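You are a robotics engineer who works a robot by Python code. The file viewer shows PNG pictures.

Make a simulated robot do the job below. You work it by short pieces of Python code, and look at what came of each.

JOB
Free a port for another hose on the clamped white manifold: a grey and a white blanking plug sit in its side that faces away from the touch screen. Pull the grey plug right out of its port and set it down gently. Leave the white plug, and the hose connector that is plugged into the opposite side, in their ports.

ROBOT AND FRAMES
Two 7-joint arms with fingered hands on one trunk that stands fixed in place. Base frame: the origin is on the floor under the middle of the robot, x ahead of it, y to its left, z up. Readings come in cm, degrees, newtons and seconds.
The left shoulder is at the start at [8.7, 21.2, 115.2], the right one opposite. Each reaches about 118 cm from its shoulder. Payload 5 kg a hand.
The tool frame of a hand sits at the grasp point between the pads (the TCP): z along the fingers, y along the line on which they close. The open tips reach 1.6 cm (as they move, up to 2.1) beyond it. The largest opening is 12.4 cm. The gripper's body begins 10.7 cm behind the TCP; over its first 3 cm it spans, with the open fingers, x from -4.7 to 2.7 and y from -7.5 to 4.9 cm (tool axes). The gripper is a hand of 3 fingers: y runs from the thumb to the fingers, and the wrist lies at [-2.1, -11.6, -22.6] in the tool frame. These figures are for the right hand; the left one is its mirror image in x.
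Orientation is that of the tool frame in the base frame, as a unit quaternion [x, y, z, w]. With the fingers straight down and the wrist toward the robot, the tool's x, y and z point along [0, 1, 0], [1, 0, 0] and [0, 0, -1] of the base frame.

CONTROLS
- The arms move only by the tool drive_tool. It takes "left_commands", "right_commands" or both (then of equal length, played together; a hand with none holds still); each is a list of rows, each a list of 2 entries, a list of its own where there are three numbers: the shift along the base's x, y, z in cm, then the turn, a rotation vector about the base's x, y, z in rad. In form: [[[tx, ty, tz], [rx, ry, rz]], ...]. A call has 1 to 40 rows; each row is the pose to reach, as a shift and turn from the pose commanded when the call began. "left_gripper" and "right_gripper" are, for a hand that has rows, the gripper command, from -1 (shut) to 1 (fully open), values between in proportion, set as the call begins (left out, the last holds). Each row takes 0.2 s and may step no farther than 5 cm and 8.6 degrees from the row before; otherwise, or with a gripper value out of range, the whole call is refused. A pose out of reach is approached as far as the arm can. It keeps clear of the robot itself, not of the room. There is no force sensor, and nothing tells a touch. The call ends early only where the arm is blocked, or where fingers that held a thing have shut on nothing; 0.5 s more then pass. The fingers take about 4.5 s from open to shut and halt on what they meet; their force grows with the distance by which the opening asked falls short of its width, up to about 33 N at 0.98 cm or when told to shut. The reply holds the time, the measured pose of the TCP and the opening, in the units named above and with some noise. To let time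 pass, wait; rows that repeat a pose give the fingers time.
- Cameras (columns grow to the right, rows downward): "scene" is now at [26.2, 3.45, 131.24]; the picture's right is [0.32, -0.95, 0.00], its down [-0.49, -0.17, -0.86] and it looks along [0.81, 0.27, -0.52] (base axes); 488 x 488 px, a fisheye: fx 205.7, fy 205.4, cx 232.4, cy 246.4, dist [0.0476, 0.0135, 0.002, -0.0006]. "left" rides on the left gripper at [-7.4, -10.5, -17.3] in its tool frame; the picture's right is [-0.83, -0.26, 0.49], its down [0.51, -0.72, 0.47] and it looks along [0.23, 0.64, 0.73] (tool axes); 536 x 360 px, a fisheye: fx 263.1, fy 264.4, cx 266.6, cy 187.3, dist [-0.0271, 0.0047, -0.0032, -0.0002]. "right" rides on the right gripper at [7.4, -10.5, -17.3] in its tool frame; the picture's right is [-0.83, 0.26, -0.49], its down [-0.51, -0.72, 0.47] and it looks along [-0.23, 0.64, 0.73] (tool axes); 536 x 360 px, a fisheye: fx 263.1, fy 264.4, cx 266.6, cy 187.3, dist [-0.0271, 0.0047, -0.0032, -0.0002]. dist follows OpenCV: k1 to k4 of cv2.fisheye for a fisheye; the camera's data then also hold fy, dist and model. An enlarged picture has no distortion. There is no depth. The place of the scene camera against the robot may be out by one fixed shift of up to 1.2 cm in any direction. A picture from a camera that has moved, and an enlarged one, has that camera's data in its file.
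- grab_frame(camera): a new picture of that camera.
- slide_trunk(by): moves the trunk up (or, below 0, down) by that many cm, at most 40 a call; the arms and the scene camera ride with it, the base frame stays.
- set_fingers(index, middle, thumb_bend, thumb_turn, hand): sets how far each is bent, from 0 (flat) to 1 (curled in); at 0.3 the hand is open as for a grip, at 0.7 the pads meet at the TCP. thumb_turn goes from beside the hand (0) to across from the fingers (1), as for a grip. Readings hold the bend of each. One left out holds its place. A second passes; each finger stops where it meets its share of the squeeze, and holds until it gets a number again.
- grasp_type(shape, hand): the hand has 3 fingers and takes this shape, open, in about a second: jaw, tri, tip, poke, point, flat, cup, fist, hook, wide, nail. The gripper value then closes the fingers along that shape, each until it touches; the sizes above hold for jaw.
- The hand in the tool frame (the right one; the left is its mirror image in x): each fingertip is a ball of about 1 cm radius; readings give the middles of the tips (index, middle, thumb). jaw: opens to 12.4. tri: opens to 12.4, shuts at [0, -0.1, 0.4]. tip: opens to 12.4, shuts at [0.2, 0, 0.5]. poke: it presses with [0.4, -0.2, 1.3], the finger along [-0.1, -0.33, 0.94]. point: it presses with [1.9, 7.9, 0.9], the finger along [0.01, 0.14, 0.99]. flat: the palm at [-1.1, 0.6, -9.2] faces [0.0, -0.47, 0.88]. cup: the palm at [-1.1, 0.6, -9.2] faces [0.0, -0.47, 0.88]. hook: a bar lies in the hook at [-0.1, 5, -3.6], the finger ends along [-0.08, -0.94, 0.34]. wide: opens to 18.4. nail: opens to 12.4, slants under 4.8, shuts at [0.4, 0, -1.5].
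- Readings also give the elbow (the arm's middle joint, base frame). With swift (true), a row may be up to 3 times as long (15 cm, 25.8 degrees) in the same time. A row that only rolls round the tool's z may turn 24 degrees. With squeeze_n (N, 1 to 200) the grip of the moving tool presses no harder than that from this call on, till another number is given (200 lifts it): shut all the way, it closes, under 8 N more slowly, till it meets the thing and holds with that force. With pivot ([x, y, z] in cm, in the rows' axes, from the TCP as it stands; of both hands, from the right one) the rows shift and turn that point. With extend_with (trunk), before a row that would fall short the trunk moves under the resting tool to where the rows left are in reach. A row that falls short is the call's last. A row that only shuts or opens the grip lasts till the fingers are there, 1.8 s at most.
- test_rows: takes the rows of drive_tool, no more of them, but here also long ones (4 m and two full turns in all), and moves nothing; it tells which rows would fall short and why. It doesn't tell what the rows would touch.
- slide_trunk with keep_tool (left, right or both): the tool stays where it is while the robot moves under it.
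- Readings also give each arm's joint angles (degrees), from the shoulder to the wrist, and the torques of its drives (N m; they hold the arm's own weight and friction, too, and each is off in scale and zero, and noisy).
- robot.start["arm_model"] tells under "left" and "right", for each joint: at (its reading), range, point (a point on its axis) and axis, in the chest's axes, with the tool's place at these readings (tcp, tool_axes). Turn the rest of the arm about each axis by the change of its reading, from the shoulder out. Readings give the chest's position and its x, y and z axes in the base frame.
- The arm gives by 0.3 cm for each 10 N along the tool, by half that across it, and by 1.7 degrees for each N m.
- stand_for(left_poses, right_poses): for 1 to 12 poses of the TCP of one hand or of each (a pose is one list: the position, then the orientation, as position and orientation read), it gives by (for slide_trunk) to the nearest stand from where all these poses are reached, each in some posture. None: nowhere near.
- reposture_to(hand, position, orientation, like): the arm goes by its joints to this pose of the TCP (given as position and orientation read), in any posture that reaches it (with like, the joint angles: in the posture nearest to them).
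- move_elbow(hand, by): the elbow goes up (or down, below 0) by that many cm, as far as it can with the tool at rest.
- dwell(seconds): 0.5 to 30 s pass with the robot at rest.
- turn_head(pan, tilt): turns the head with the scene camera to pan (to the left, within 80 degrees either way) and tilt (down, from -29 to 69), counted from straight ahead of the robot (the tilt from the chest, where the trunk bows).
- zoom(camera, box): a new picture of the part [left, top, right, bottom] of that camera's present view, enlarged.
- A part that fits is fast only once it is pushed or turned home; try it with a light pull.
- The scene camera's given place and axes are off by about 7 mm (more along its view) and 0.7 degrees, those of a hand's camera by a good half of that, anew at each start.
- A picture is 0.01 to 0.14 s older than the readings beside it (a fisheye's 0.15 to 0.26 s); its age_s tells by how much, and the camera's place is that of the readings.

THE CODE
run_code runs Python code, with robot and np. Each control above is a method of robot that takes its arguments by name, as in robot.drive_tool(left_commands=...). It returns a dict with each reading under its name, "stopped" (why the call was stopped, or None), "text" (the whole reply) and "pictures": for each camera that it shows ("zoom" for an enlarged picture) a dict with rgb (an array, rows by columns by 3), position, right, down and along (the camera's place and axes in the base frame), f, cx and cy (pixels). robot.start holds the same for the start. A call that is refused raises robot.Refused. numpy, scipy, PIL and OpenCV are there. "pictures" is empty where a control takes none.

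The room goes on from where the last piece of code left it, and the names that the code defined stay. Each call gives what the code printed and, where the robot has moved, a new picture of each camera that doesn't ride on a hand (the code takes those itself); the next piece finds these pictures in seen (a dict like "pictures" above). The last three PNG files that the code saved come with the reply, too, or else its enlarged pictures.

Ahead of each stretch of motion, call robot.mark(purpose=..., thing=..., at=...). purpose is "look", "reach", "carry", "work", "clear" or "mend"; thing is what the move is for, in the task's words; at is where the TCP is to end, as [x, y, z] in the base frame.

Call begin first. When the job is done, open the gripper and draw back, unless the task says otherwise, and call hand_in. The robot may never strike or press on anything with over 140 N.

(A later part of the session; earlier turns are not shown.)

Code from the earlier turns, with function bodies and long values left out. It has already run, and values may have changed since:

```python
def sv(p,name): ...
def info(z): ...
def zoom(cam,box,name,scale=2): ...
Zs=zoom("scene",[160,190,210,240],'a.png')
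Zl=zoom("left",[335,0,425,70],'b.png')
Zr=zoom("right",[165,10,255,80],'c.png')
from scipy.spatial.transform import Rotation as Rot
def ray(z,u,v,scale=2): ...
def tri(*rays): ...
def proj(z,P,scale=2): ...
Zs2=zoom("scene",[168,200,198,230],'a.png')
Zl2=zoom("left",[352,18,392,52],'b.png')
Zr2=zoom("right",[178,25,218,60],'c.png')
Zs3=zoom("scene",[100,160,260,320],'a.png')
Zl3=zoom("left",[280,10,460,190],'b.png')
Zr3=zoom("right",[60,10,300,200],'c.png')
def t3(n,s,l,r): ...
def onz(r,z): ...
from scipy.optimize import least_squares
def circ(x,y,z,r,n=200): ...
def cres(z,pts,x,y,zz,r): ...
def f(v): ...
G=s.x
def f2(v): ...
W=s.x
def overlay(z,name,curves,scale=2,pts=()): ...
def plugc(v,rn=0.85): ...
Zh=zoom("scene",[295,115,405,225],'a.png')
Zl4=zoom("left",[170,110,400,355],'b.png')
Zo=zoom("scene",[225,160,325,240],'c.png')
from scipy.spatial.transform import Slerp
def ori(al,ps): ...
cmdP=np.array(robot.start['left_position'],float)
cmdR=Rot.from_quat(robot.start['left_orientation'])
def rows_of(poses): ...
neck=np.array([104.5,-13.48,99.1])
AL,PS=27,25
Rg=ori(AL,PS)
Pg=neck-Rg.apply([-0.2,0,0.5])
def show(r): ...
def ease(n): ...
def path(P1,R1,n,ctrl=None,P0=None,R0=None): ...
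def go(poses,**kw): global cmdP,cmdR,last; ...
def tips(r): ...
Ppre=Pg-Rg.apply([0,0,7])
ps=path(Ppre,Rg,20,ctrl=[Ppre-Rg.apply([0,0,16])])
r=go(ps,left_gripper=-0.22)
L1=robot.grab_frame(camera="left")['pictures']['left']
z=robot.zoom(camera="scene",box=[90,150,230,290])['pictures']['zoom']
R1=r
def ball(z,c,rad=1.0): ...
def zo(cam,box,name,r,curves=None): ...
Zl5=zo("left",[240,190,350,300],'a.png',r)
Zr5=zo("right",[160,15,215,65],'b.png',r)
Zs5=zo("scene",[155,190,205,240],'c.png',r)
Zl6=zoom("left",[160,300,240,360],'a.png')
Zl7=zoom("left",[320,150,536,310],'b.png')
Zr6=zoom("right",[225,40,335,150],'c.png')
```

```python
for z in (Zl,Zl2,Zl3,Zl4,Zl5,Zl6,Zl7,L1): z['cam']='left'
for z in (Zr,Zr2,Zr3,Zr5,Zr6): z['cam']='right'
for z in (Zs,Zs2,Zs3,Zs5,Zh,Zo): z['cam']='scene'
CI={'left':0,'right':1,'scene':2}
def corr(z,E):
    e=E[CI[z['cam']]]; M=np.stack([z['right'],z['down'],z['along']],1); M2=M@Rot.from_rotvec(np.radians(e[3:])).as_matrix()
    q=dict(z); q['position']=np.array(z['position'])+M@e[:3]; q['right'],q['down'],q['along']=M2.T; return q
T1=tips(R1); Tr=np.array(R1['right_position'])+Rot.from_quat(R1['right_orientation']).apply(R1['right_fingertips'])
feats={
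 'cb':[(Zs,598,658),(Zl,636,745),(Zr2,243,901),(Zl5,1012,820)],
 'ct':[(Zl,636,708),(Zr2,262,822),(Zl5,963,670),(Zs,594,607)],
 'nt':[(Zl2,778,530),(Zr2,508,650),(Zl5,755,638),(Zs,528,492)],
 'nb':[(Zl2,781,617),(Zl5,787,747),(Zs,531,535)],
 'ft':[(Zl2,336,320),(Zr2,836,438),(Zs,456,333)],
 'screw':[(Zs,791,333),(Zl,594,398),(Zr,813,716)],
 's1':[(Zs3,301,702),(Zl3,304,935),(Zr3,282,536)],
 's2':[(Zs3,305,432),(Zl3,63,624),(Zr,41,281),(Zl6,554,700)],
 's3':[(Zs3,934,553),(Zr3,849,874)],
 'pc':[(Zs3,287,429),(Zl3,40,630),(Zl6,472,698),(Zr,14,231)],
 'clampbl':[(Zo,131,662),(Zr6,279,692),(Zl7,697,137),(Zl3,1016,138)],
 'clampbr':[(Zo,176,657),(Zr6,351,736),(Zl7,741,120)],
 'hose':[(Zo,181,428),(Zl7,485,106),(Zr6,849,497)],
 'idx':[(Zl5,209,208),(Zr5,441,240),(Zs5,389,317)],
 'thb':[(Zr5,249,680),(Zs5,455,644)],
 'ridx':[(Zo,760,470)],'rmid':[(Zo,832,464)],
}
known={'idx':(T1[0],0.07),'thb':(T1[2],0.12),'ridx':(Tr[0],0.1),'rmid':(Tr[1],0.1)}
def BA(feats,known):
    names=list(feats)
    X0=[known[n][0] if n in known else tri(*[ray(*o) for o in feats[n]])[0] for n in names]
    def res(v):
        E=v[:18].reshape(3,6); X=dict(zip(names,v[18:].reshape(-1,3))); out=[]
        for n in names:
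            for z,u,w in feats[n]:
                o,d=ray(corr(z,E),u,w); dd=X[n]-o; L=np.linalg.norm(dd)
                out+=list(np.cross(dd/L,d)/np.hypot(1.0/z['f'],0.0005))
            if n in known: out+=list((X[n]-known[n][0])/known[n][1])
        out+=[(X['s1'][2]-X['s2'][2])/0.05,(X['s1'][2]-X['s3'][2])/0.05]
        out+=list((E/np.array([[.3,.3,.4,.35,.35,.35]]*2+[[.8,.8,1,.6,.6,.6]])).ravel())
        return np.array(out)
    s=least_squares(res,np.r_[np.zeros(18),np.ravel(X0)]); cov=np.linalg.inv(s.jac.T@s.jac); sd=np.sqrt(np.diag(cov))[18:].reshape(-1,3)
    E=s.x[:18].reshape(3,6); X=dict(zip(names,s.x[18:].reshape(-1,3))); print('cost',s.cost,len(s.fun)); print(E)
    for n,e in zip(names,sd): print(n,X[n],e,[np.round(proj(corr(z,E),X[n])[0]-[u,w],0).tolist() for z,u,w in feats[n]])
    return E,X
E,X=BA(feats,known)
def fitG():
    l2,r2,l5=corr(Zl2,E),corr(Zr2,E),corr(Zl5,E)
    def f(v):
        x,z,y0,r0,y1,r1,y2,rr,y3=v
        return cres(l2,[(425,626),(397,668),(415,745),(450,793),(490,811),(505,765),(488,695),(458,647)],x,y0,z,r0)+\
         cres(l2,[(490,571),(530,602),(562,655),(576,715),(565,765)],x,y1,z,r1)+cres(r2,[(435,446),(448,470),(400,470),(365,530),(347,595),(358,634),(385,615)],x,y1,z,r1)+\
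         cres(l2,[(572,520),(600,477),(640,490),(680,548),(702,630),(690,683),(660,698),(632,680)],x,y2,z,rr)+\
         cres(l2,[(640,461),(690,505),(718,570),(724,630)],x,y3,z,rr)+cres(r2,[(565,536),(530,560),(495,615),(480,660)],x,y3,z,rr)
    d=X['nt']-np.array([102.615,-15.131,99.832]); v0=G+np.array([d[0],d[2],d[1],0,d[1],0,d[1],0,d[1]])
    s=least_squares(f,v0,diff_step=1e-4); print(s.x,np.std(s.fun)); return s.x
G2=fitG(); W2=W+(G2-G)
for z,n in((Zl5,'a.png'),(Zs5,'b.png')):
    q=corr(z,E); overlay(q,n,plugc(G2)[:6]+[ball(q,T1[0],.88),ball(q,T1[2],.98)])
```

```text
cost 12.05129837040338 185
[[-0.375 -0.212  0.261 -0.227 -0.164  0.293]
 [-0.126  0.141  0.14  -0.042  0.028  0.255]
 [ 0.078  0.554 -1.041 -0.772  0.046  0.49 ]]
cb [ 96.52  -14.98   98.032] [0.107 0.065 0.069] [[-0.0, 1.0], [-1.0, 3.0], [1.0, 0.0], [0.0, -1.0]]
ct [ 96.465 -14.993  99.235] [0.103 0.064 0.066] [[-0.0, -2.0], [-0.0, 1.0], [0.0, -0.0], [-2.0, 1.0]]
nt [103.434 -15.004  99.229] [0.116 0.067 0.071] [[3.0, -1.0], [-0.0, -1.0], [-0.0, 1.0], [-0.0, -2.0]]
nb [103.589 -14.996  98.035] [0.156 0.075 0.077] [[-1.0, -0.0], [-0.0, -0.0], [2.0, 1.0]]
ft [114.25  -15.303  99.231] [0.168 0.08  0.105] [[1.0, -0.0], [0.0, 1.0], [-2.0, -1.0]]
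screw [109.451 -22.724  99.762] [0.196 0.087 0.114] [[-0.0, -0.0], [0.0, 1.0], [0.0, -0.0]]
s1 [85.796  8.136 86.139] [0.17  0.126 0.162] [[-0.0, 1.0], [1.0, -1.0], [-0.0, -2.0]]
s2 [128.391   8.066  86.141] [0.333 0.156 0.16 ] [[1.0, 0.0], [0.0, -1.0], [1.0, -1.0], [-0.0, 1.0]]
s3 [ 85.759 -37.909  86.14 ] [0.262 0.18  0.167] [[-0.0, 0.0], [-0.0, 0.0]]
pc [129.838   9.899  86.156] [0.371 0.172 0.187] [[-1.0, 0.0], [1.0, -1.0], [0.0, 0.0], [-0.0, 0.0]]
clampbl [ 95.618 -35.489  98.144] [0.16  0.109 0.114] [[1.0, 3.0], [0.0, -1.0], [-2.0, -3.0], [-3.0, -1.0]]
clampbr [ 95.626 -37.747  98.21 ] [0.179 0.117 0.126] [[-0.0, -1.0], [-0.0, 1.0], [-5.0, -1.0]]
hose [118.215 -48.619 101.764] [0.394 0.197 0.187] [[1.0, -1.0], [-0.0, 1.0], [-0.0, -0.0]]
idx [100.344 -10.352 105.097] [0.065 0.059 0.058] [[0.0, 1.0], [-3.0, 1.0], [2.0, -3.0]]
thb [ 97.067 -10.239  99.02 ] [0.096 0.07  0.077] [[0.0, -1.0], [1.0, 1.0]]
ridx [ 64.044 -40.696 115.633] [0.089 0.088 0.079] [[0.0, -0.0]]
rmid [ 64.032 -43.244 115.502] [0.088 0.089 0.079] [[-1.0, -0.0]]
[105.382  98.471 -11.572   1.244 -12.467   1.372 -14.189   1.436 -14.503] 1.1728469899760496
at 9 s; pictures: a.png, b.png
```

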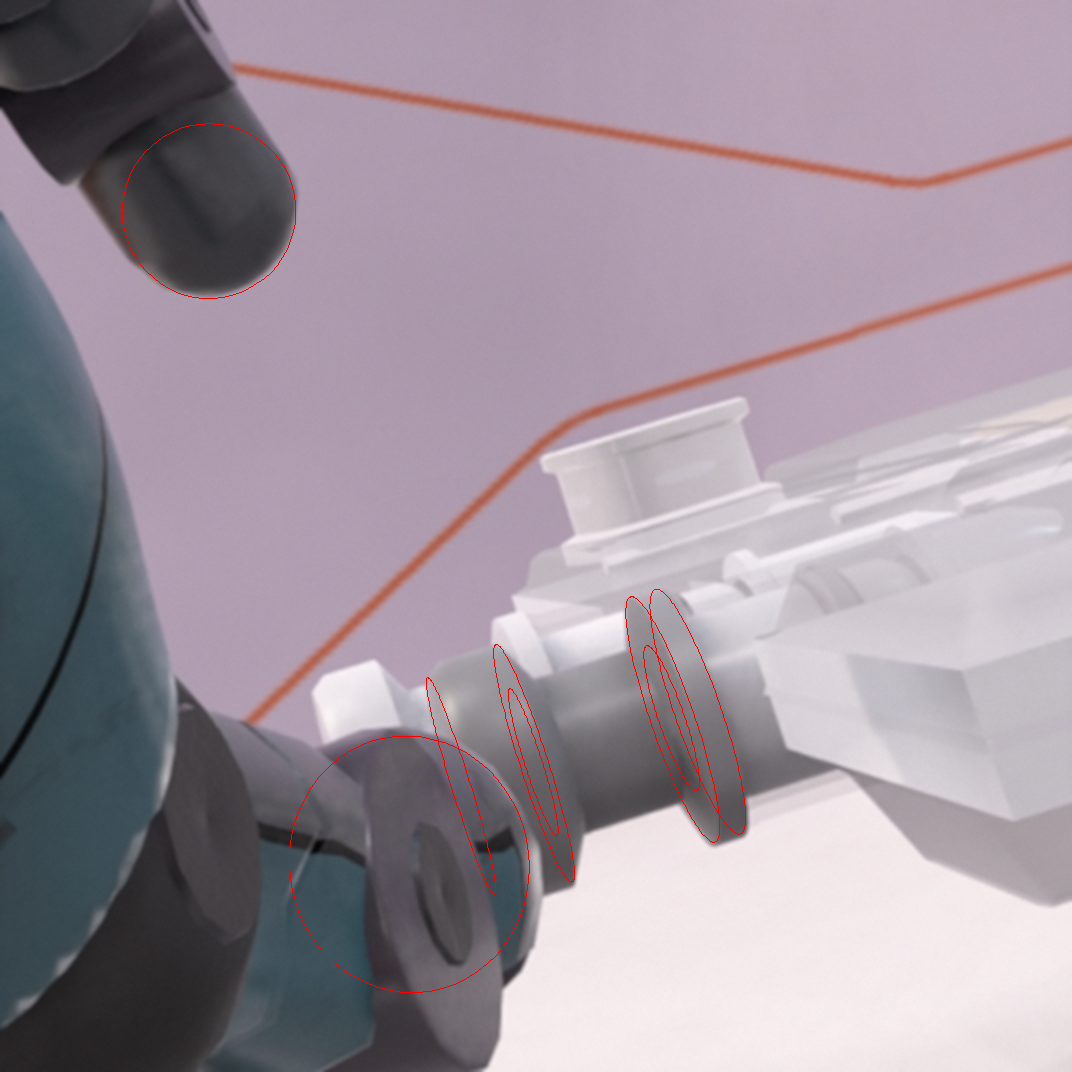

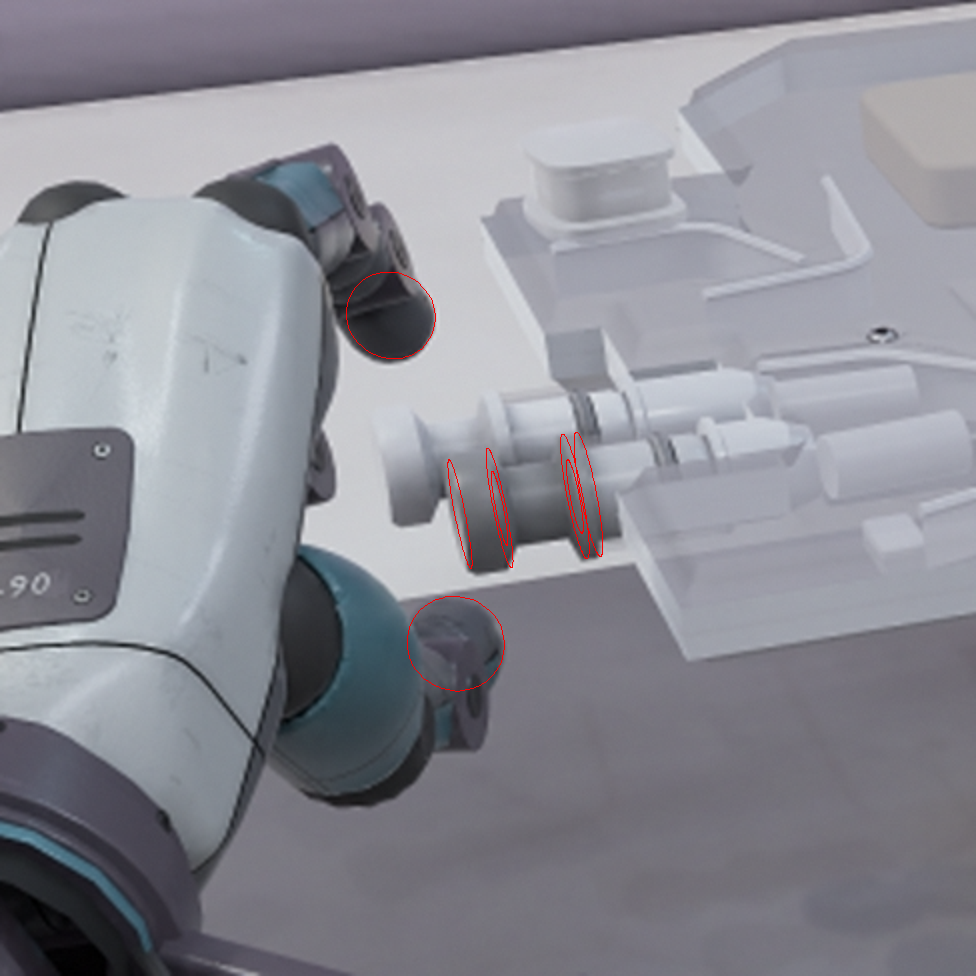

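```python
neck=np.array([G2[0],(G2[4]+G2[6])/2,G2[1]])
Pg=neck-Rg.apply([-0.08,-0.03,0.3])+np.array([0.04,0.02,-0.06]); print(neck,Pg)
robot.mark(purpose="reach",thing="grey blanking plug",at=Pg.round(1).tolist())
r=go(path(Pg,Rg,9))
def zc(cam,center,half,name,r,curves=None,draw=True):
    full=robot.grab_frame(camera=cam)['pictures'][cam]; full['cam']=cam
    u,v=proj(corr(full,E),center,1)[0]; H,Wd=full['rgb'].shape[:2]
    box=[int(max(0,u-half)),int(max(0,v-half)),int(min(Wd,u+half)),int(min(H,v+half))]
    z=robot.zoom(camera=cam,box=box)['pictures']['zoom']; z['cam']=cam; q=corr(z,E); T=tips(r)
    overlay(q,name,((curves or [])+[ball(q,T[0],.88),ball(q,T[2],.98)]) if draw else []); return z
T=tips(r); print(T,(T[0]+T[2])/2-neck)
cv=[np.array([T[0],T[2]]),circ(*neck,0.88)]
A1=zc('left',neck,55,'a.png',r,cv);B1=zc('right',neck,22,'b.png',r,cv);C1=zc('scene',neck,22,'c.png',r,cv)
```

```text
[105.382 -13.328  98.471] [105.224 -13.109  98.546]
stopped None t 11.4
  left_position [105.12, -13.11, 98.64]
  left_orientation [0.67, 0.507, 0.23, 0.492]
  left_width 4.99
  left_shape tip
  left_bend [0.54, 0.93, 0.54, 1.0]
  left_fingertips [[0.01, 3.35, 0.46], [1.35, -0.43, -5.68], [0.0, -3.5, 0.26]]
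  left_joint angles [85.3, 7.6, -46.2, 70.5, -43.0, -20.0, 90.0]
  left_joint torques [41.77, -6.86, 13.74, 11.33, -0.44, 0.78, -0.09]
  left_elbow [48.14, 24.95, 87.88]
  cmd [105.224 -13.109  98.546] ang err [ 0.049 -0.086 -0.242]
[[107.011 -13.306 101.436]
 [100.859  -9.469 100.332]
 [103.745 -13.211  95.412]] [-0.004  0.07  -0.047]
at 11 s; pictures: scene, a.png, b.png, c.png
```

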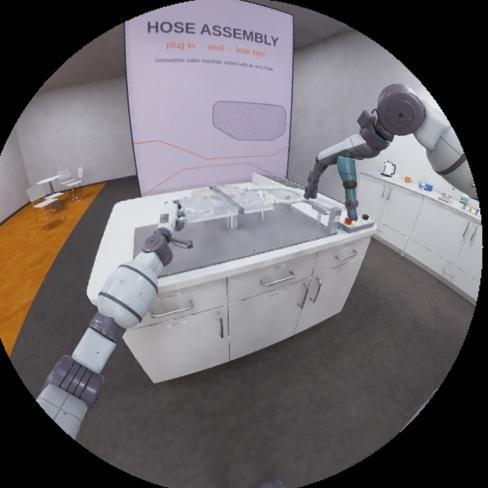

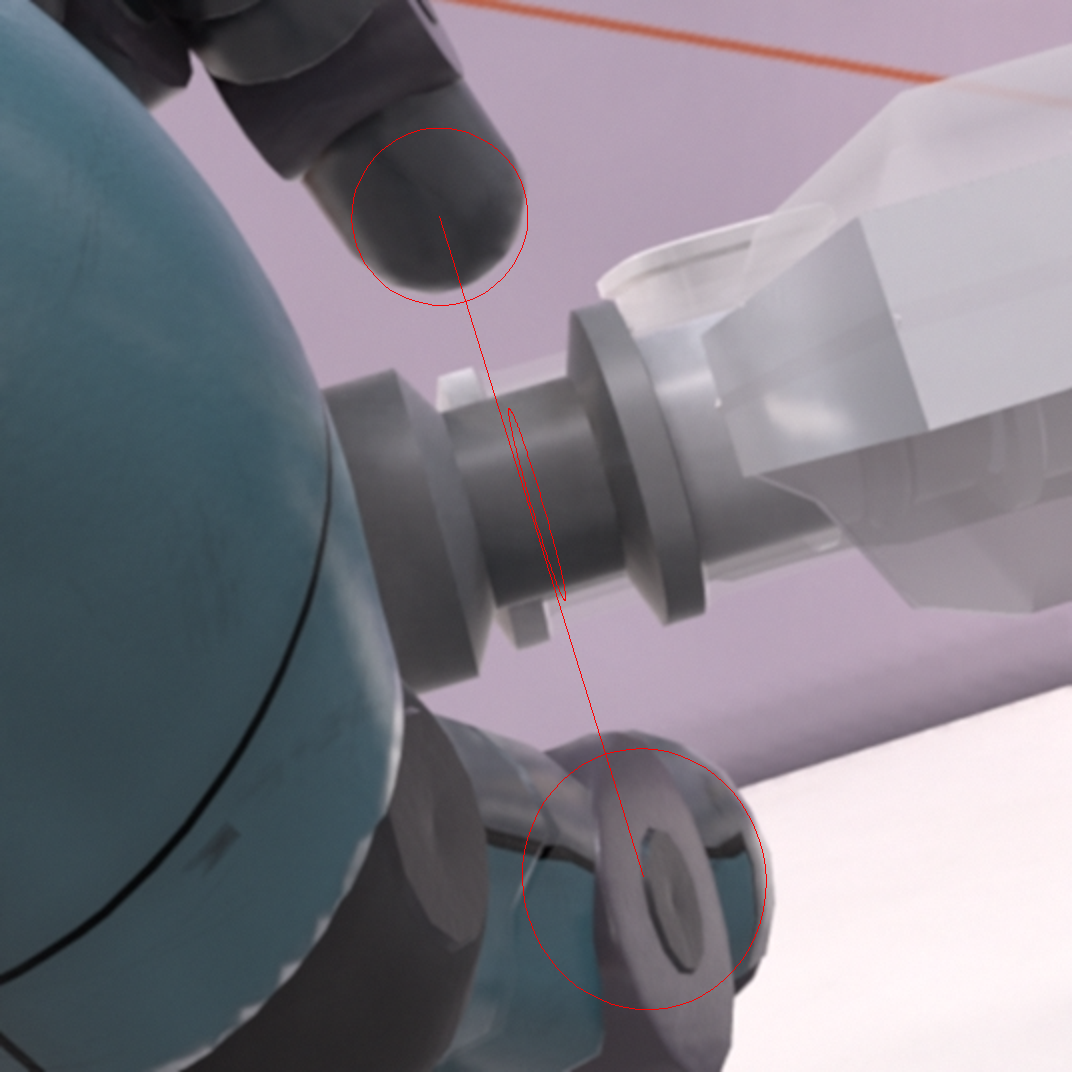

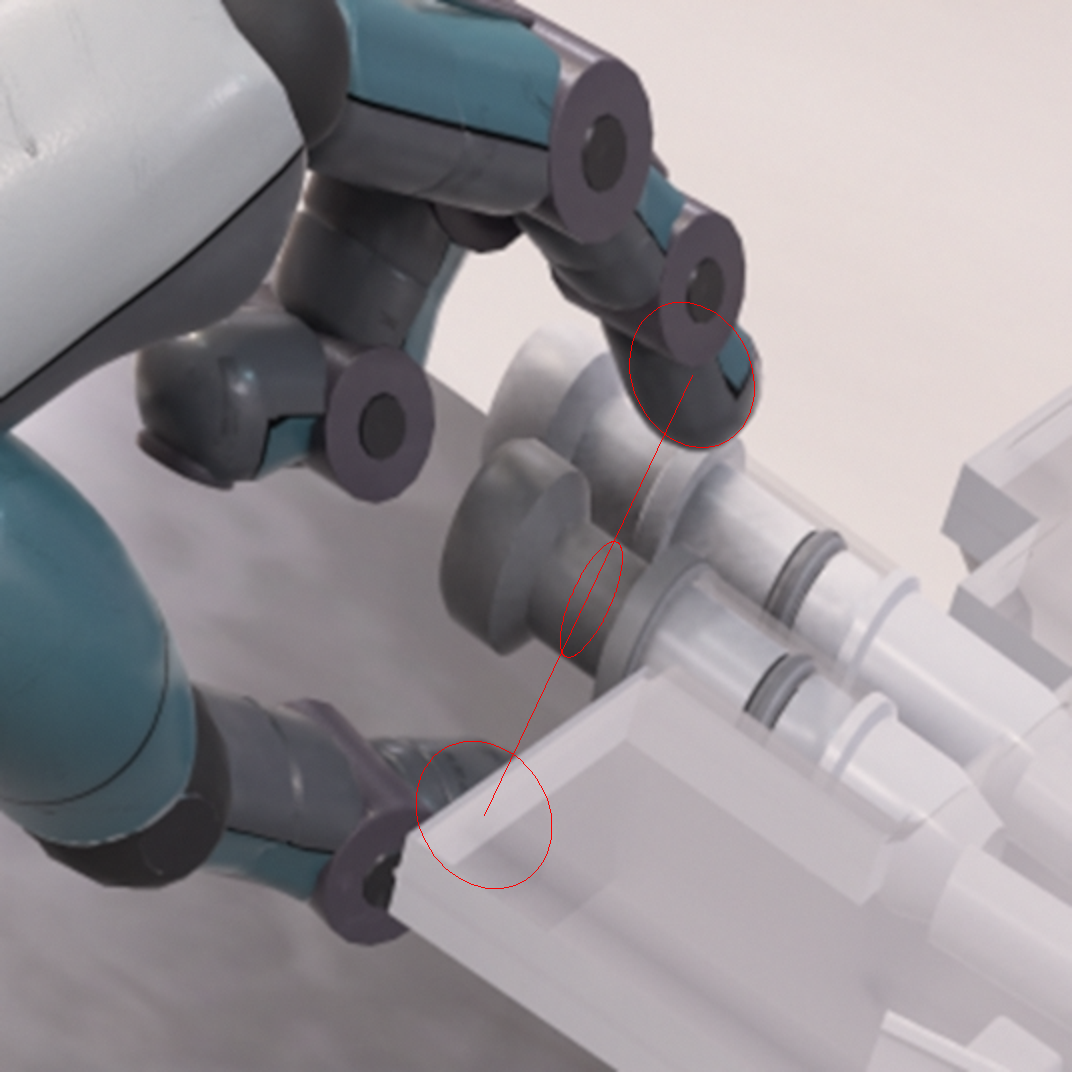

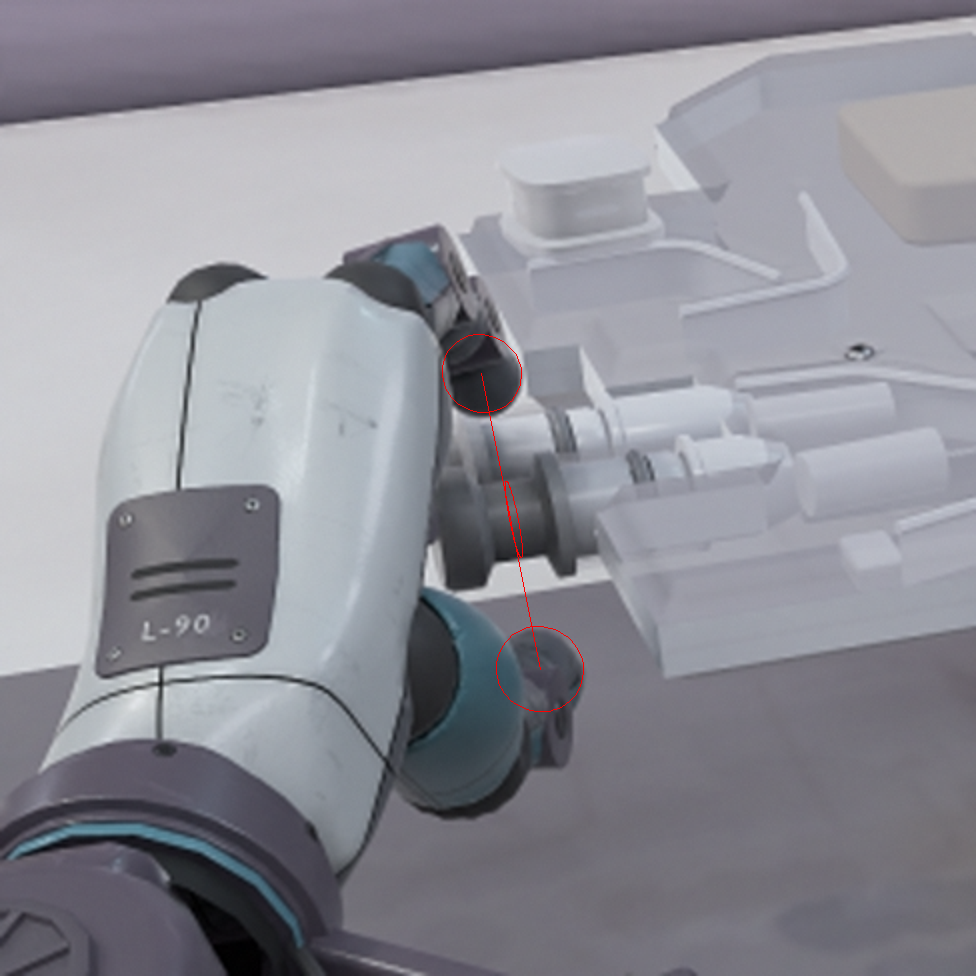

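```python
r=go([(cmdP,cmdR)],left_gripper=-1)
T=tips(r); print(T,(T[0]+T[2])/2-neck)
A2=zc('left',neck,55,'a.png',r,draw=False);B2=zc('right',neck,22,'b.png',r,draw=False);C2=zc('scene',neck,22,'c.png',r,draw=False)
```

```text
stopped None t 13.7
  left_position [105.2, -13.16, 98.81]
  left_orientation [0.666, 0.51, 0.23, 0.493]
  left_width 1.75
  left_shape tip
  left_bend [0.66, 0.97, 0.65, 1.0]
  left_fingertips [[-0.29, 1.58, 0.46], [1.3, -0.55, -6.41], [-0.12, -1.64, 0.27]]
  left_joint angles [85.0, 7.3, -45.6, 70.4, -43.7, -20.0, 90.3]
  left_joint torques [40.7, -6.1, 11.15, 12.82, -0.18, 2.25, -0.04]
  left_elbow [48.11, 24.46, 88.02]
  cmd [105.224 -13.109  98.546] ang err [-0.331 -0.081  0.195]
[[106.179 -13.607 100.088]
 [100.248  -9.279 100.678]
 [104.631 -13.394  97.261]] [ 0.023 -0.172  0.204]
at 14 s; pictures: scene, a.png, b.png, c.png
```

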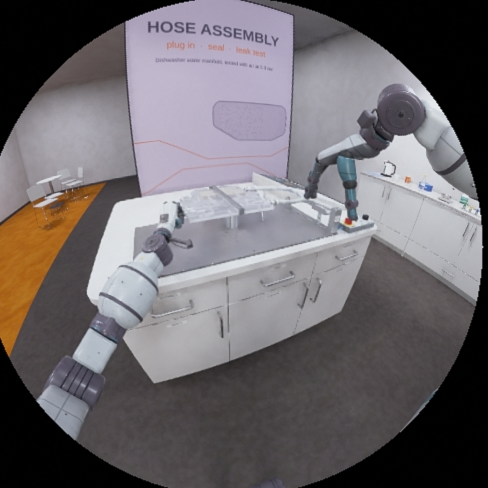

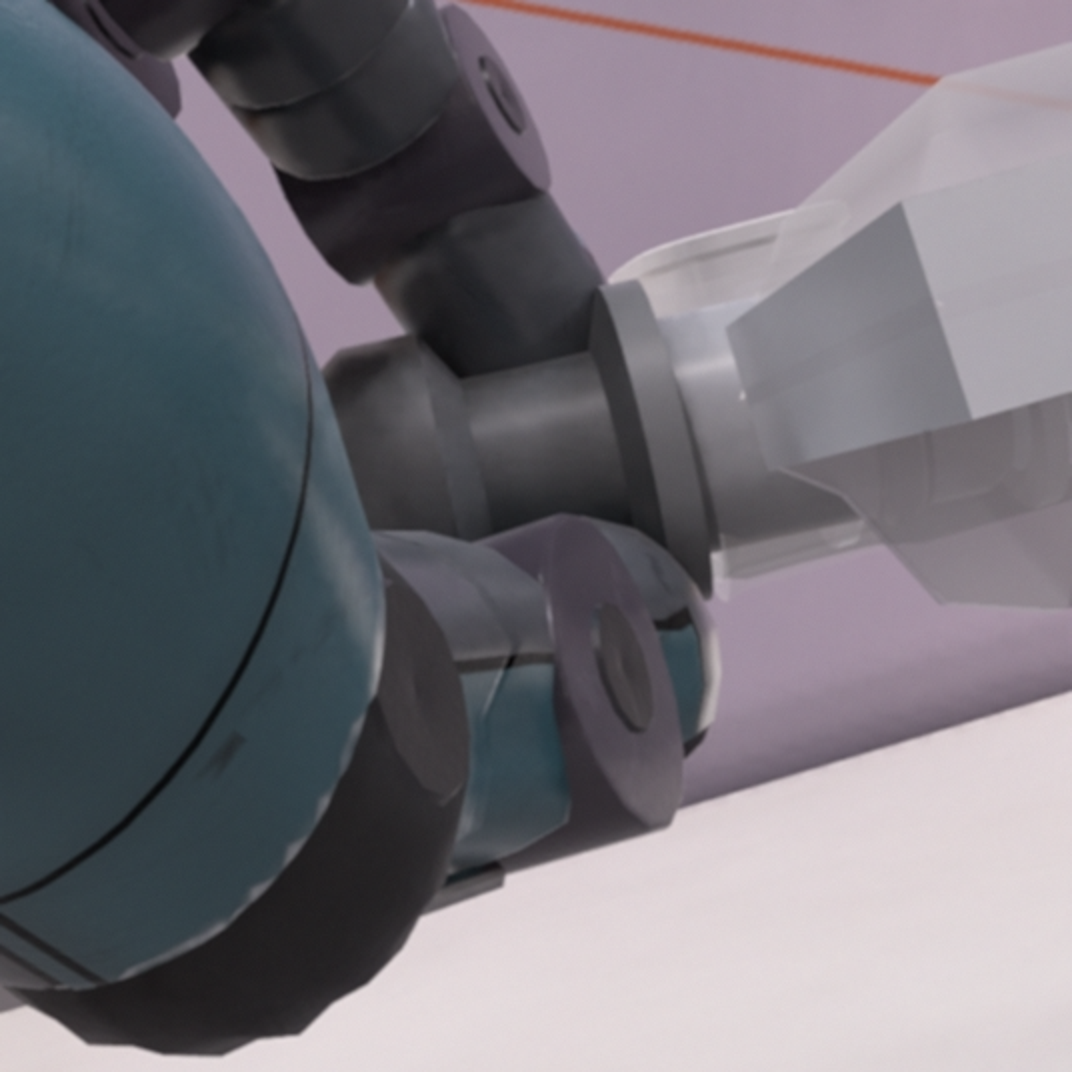

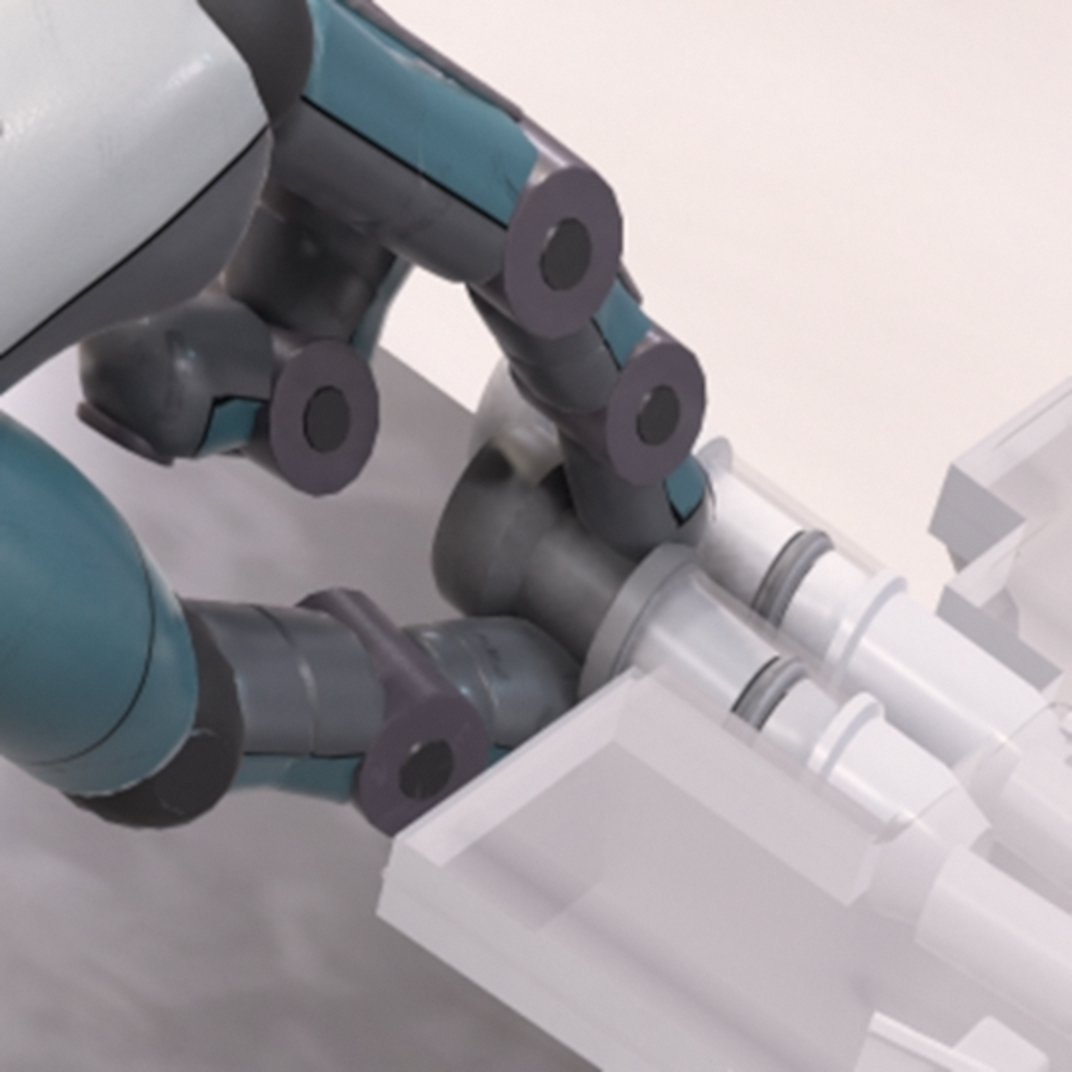

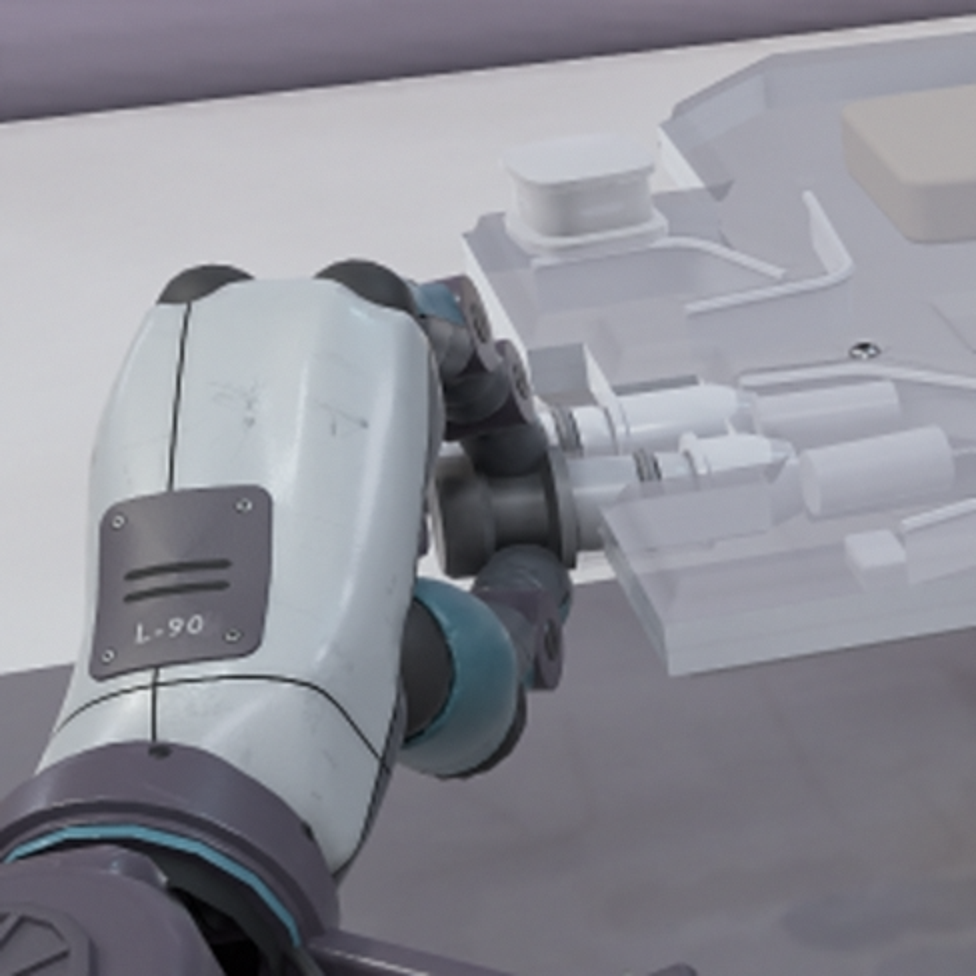

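```python
Pout=Pg+np.array([0,7.5,0])
robot.mark(purpose="work",thing="grey blanking plug",at=Pout.round(1).tolist())
r=go(path(Pg+[0,2.4,0],Rg,10))
T=tips(r); print(T,(T[0]+T[2])/2-neck)
c=neck+[0,1,0]
A3=zc('left',c,60,'a.png',r,draw=False);B3=zc('right',c,22,'b.png',r,draw=False);C3=zc('scene',c,22,'c.png',r,draw=False)
```

```text
stopped None t 16.2
  left_position [105.21, -10.57, 98.57]
  left_orientation [0.669, 0.506, 0.23, 0.493]
  left_width 1.46
  left_shape tip
  left_bend [0.65, 1.0, 0.65, 1.0]
  left_fingertips [[-0.28, 1.62, 0.47], [1.28, -0.24, -7.08], [-0.11, -1.58, 0.35]]
  left_joint angles [85.2, 10.1, -46.4, 71.8, -41.8, -19.3, 90.5]
  left_joint torques [40.82, -2.98, 12.83, 10.38, 0.05, 0.42, -0.28]
  left_elbow [47.64, 26.86, 88.17]
  cmd [105.224 -10.709  98.546] ang err [-0.057 -0.227 -0.287]
[[106.212 -11.026  99.878]
 [ 99.877  -6.389 100.998]
 [104.739 -10.817  97.038]] [ 0.093  2.407 -0.013]
at 16 s; pictures: scene, a.png, b.png, c.png
```

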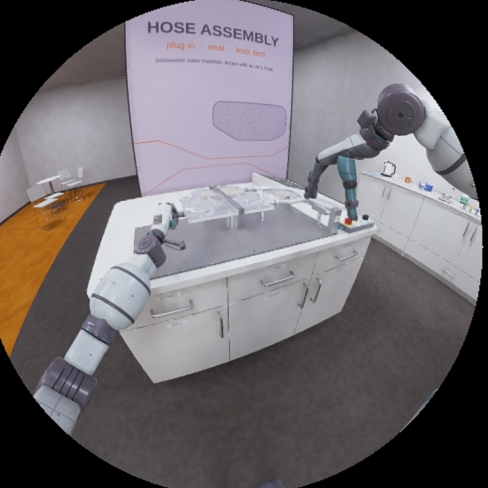

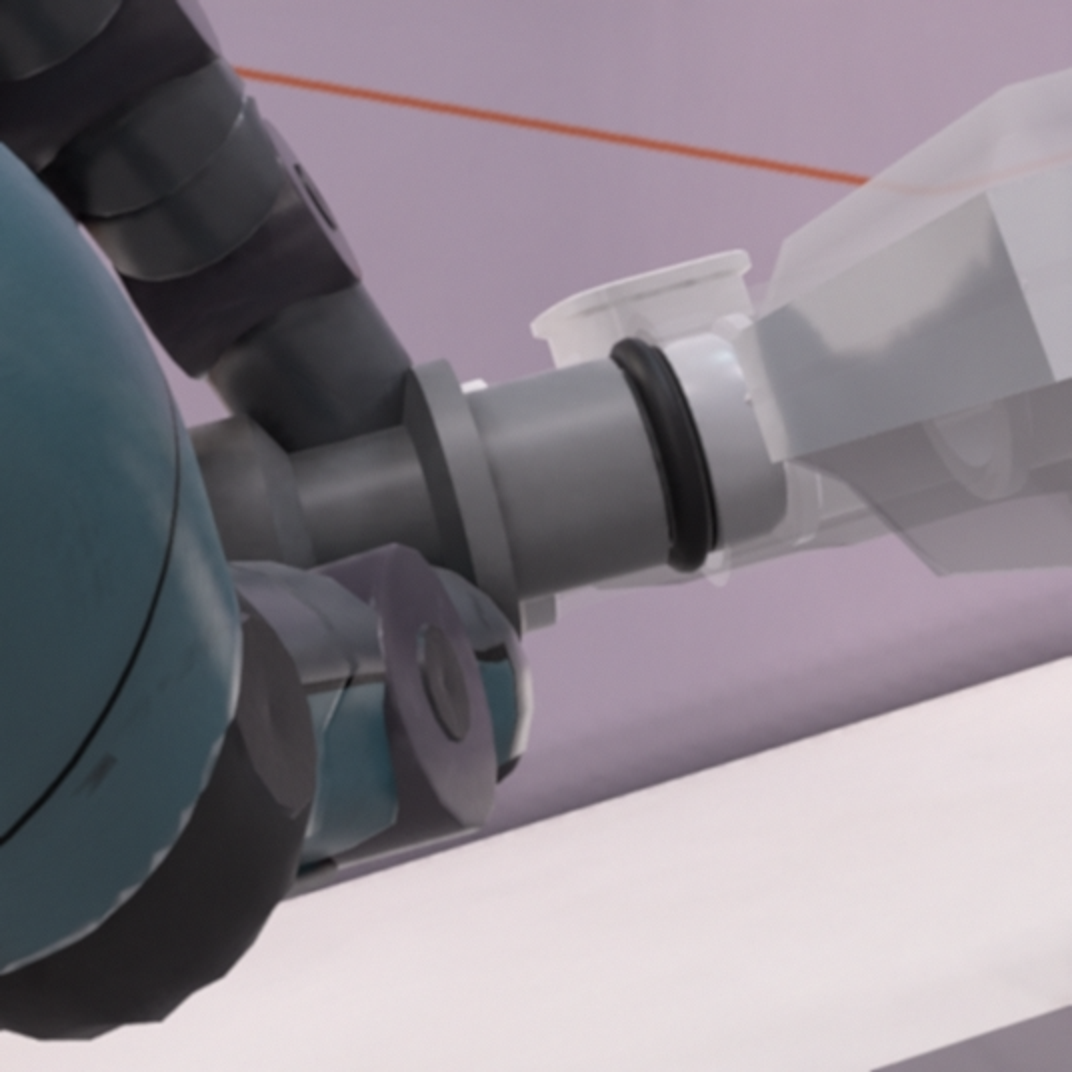

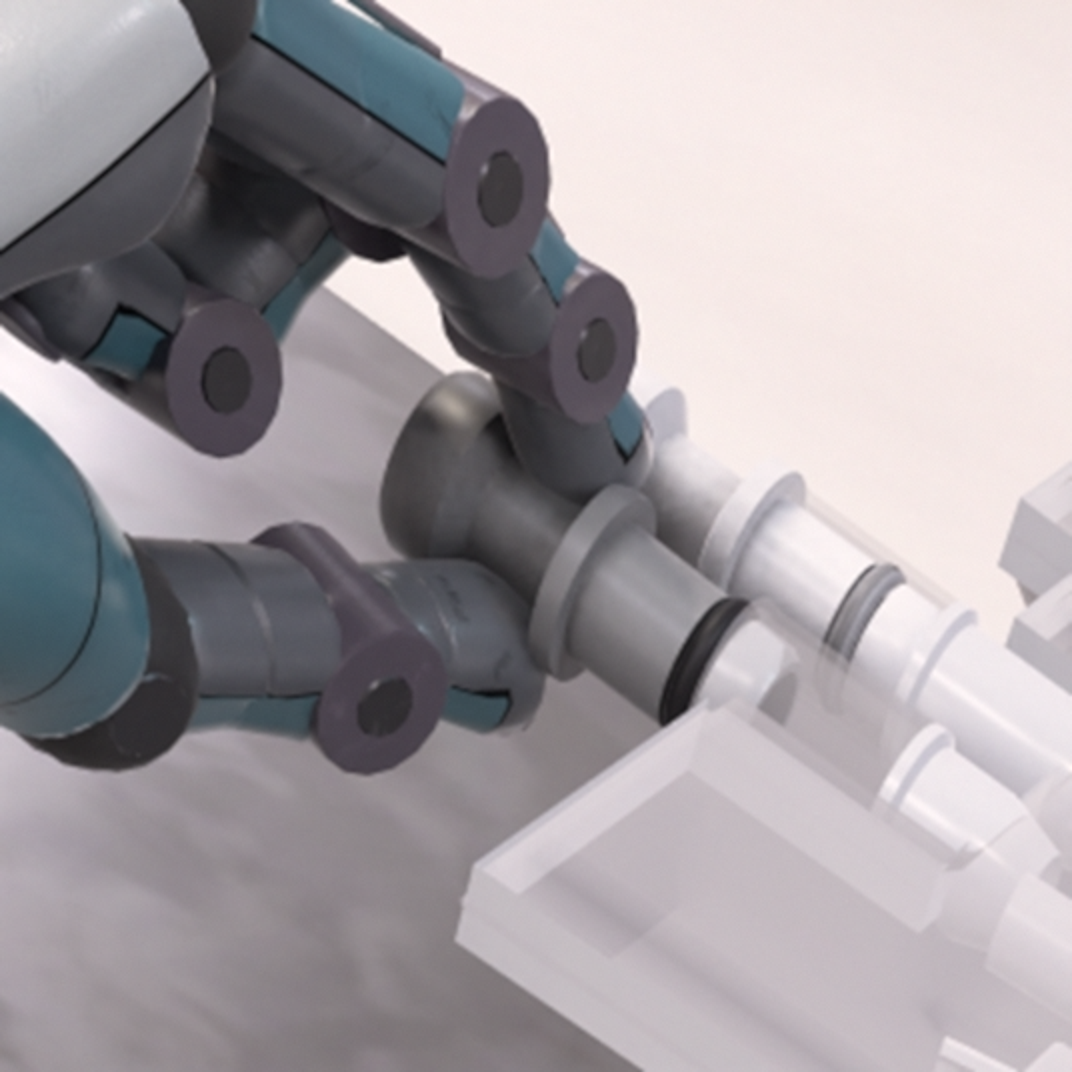

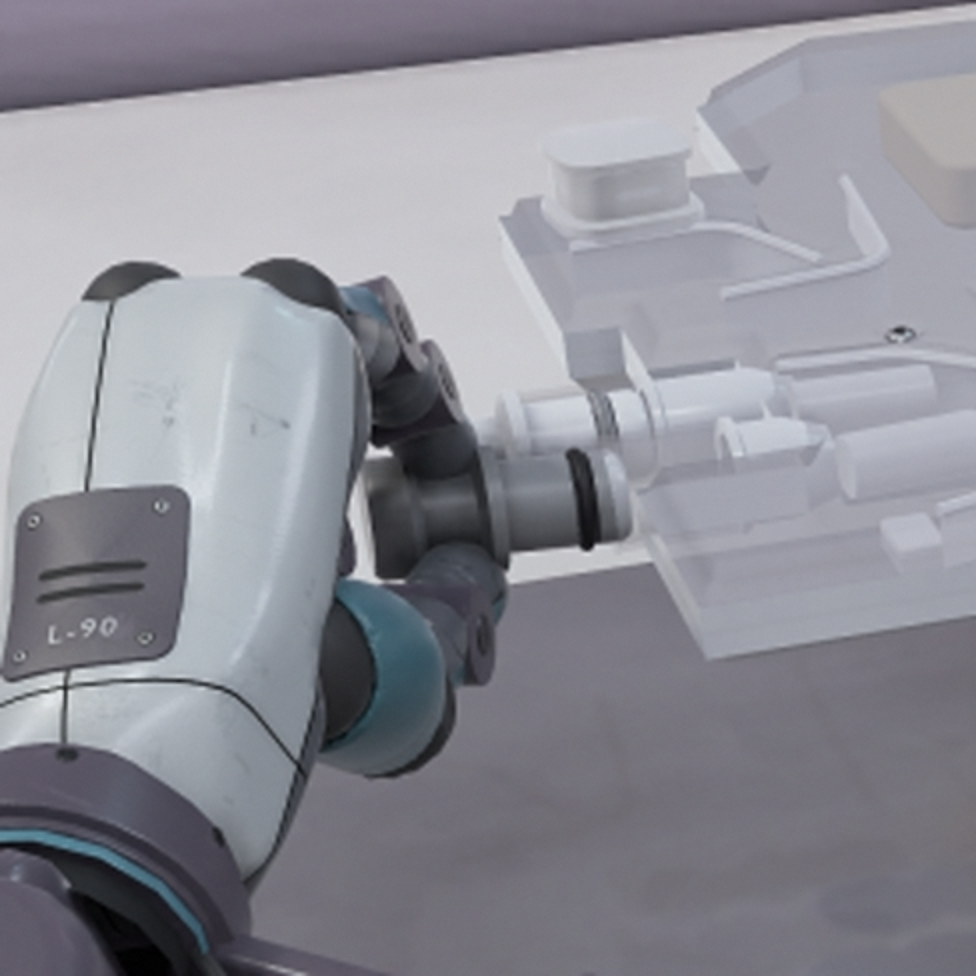

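```python
Rd=ori(90,PS); Pd=np.array([101,-3.5,87.9]); Ph=Pd+[0,0,1.8]
P0=cmdP.copy(); n=26; sl=Slerp([0,1],Rot.concatenate([Rg,Rd])); ps=[]
# straight 3.5 cm, then a Bezier arc, at one eased pace
A=P0+[0,3.5,0]; ctrl=[A,A+[0,3.5,0],Ph+[0,0,5],Ph]
def bez(c,s):
    while len(c)>1: c=[a*(1-s)+b*s for a,b in zip(c,c[1:])]
    return c[0]
pts=np.array([P0+(A-P0)*s for s in np.linspace(0,1,20,endpoint=False)]+[bez(ctrl,s) for s in np.linspace(0,1,100)])
L=np.r_[0,np.cumsum(np.linalg.norm(np.diff(pts,axis=0),axis=1))]
for s in ease(n):
    l=s*L[-1]; p=np.array([np.interp(l,L,pts[:,k]) for k in range(3)]); u=np.clip((l-3.0)/(L[-1]-3.0),0,1); u=u*u*(2-u) if False else (u**1.3)
    ps.append((p,sl(u)))
t=robot.test_rows(left_commands=rows_of(ps+[(Pd,Rd)]))['text']; print(t)
print(max(np.degrees((b[1]*a[1].inv()).magnitude()) for a,b in zip(ps,ps[1:])))
if t.startswith('every row'):
    robot.mark(purpose="carry",thing="grey blanking plug",at=Pd.round(1).tolist())
    r=go(ps); R4=r
    T=tips(r); c=(T[0]+T[2])/2+[0,-1,-0.7]; print(T)
    A4=zc('left',c,65,'a.png',r,draw=False);B4=zc('right',c,22,'b.png',r,draw=False);C4=zc('scene',c,22,'c.png',r,draw=False)
```

```text
every row is in reach
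left fingertips at the last pose, as now bent (base frame): [[102.6, -3.9, 87.6], [100.7, 0.7, 93.8], [99.4, -3.7, 87.7]]
4.742994040969535
stopped None t 21.8
  left_position [101.13, -3.46, 89.76]
  left_orientation [0.689, 0.691, -0.154, 0.154]
  left_width 1.46
  left_shape tip
  left_bend [0.65, 1.0, 0.65, 1.0]
  left_fingertips [[-0.29, 1.61, 0.54], [1.28, -0.24, -7.08], [-0.32, -1.72, 0.32]]
  left_joint angles [112.4, 20.4, -77.8, 63.3, 66.6, -50.7, 53.7]
  left_joint torques [44.91, -0.8, 19.65, 4.4, 0.19, 2.35, -0.31]
  left_elbow [54.25, 34.74, 107.81]
  cmd [101.   -3.5  89.7] ang err [-0.163  0.035  0.158]
[[102.741  -3.948  89.394]
 [100.882   0.708  95.624]
 [ 99.411  -3.89   89.607]]
at 22 s; pictures: scene, a.png, b.png, c.png
```

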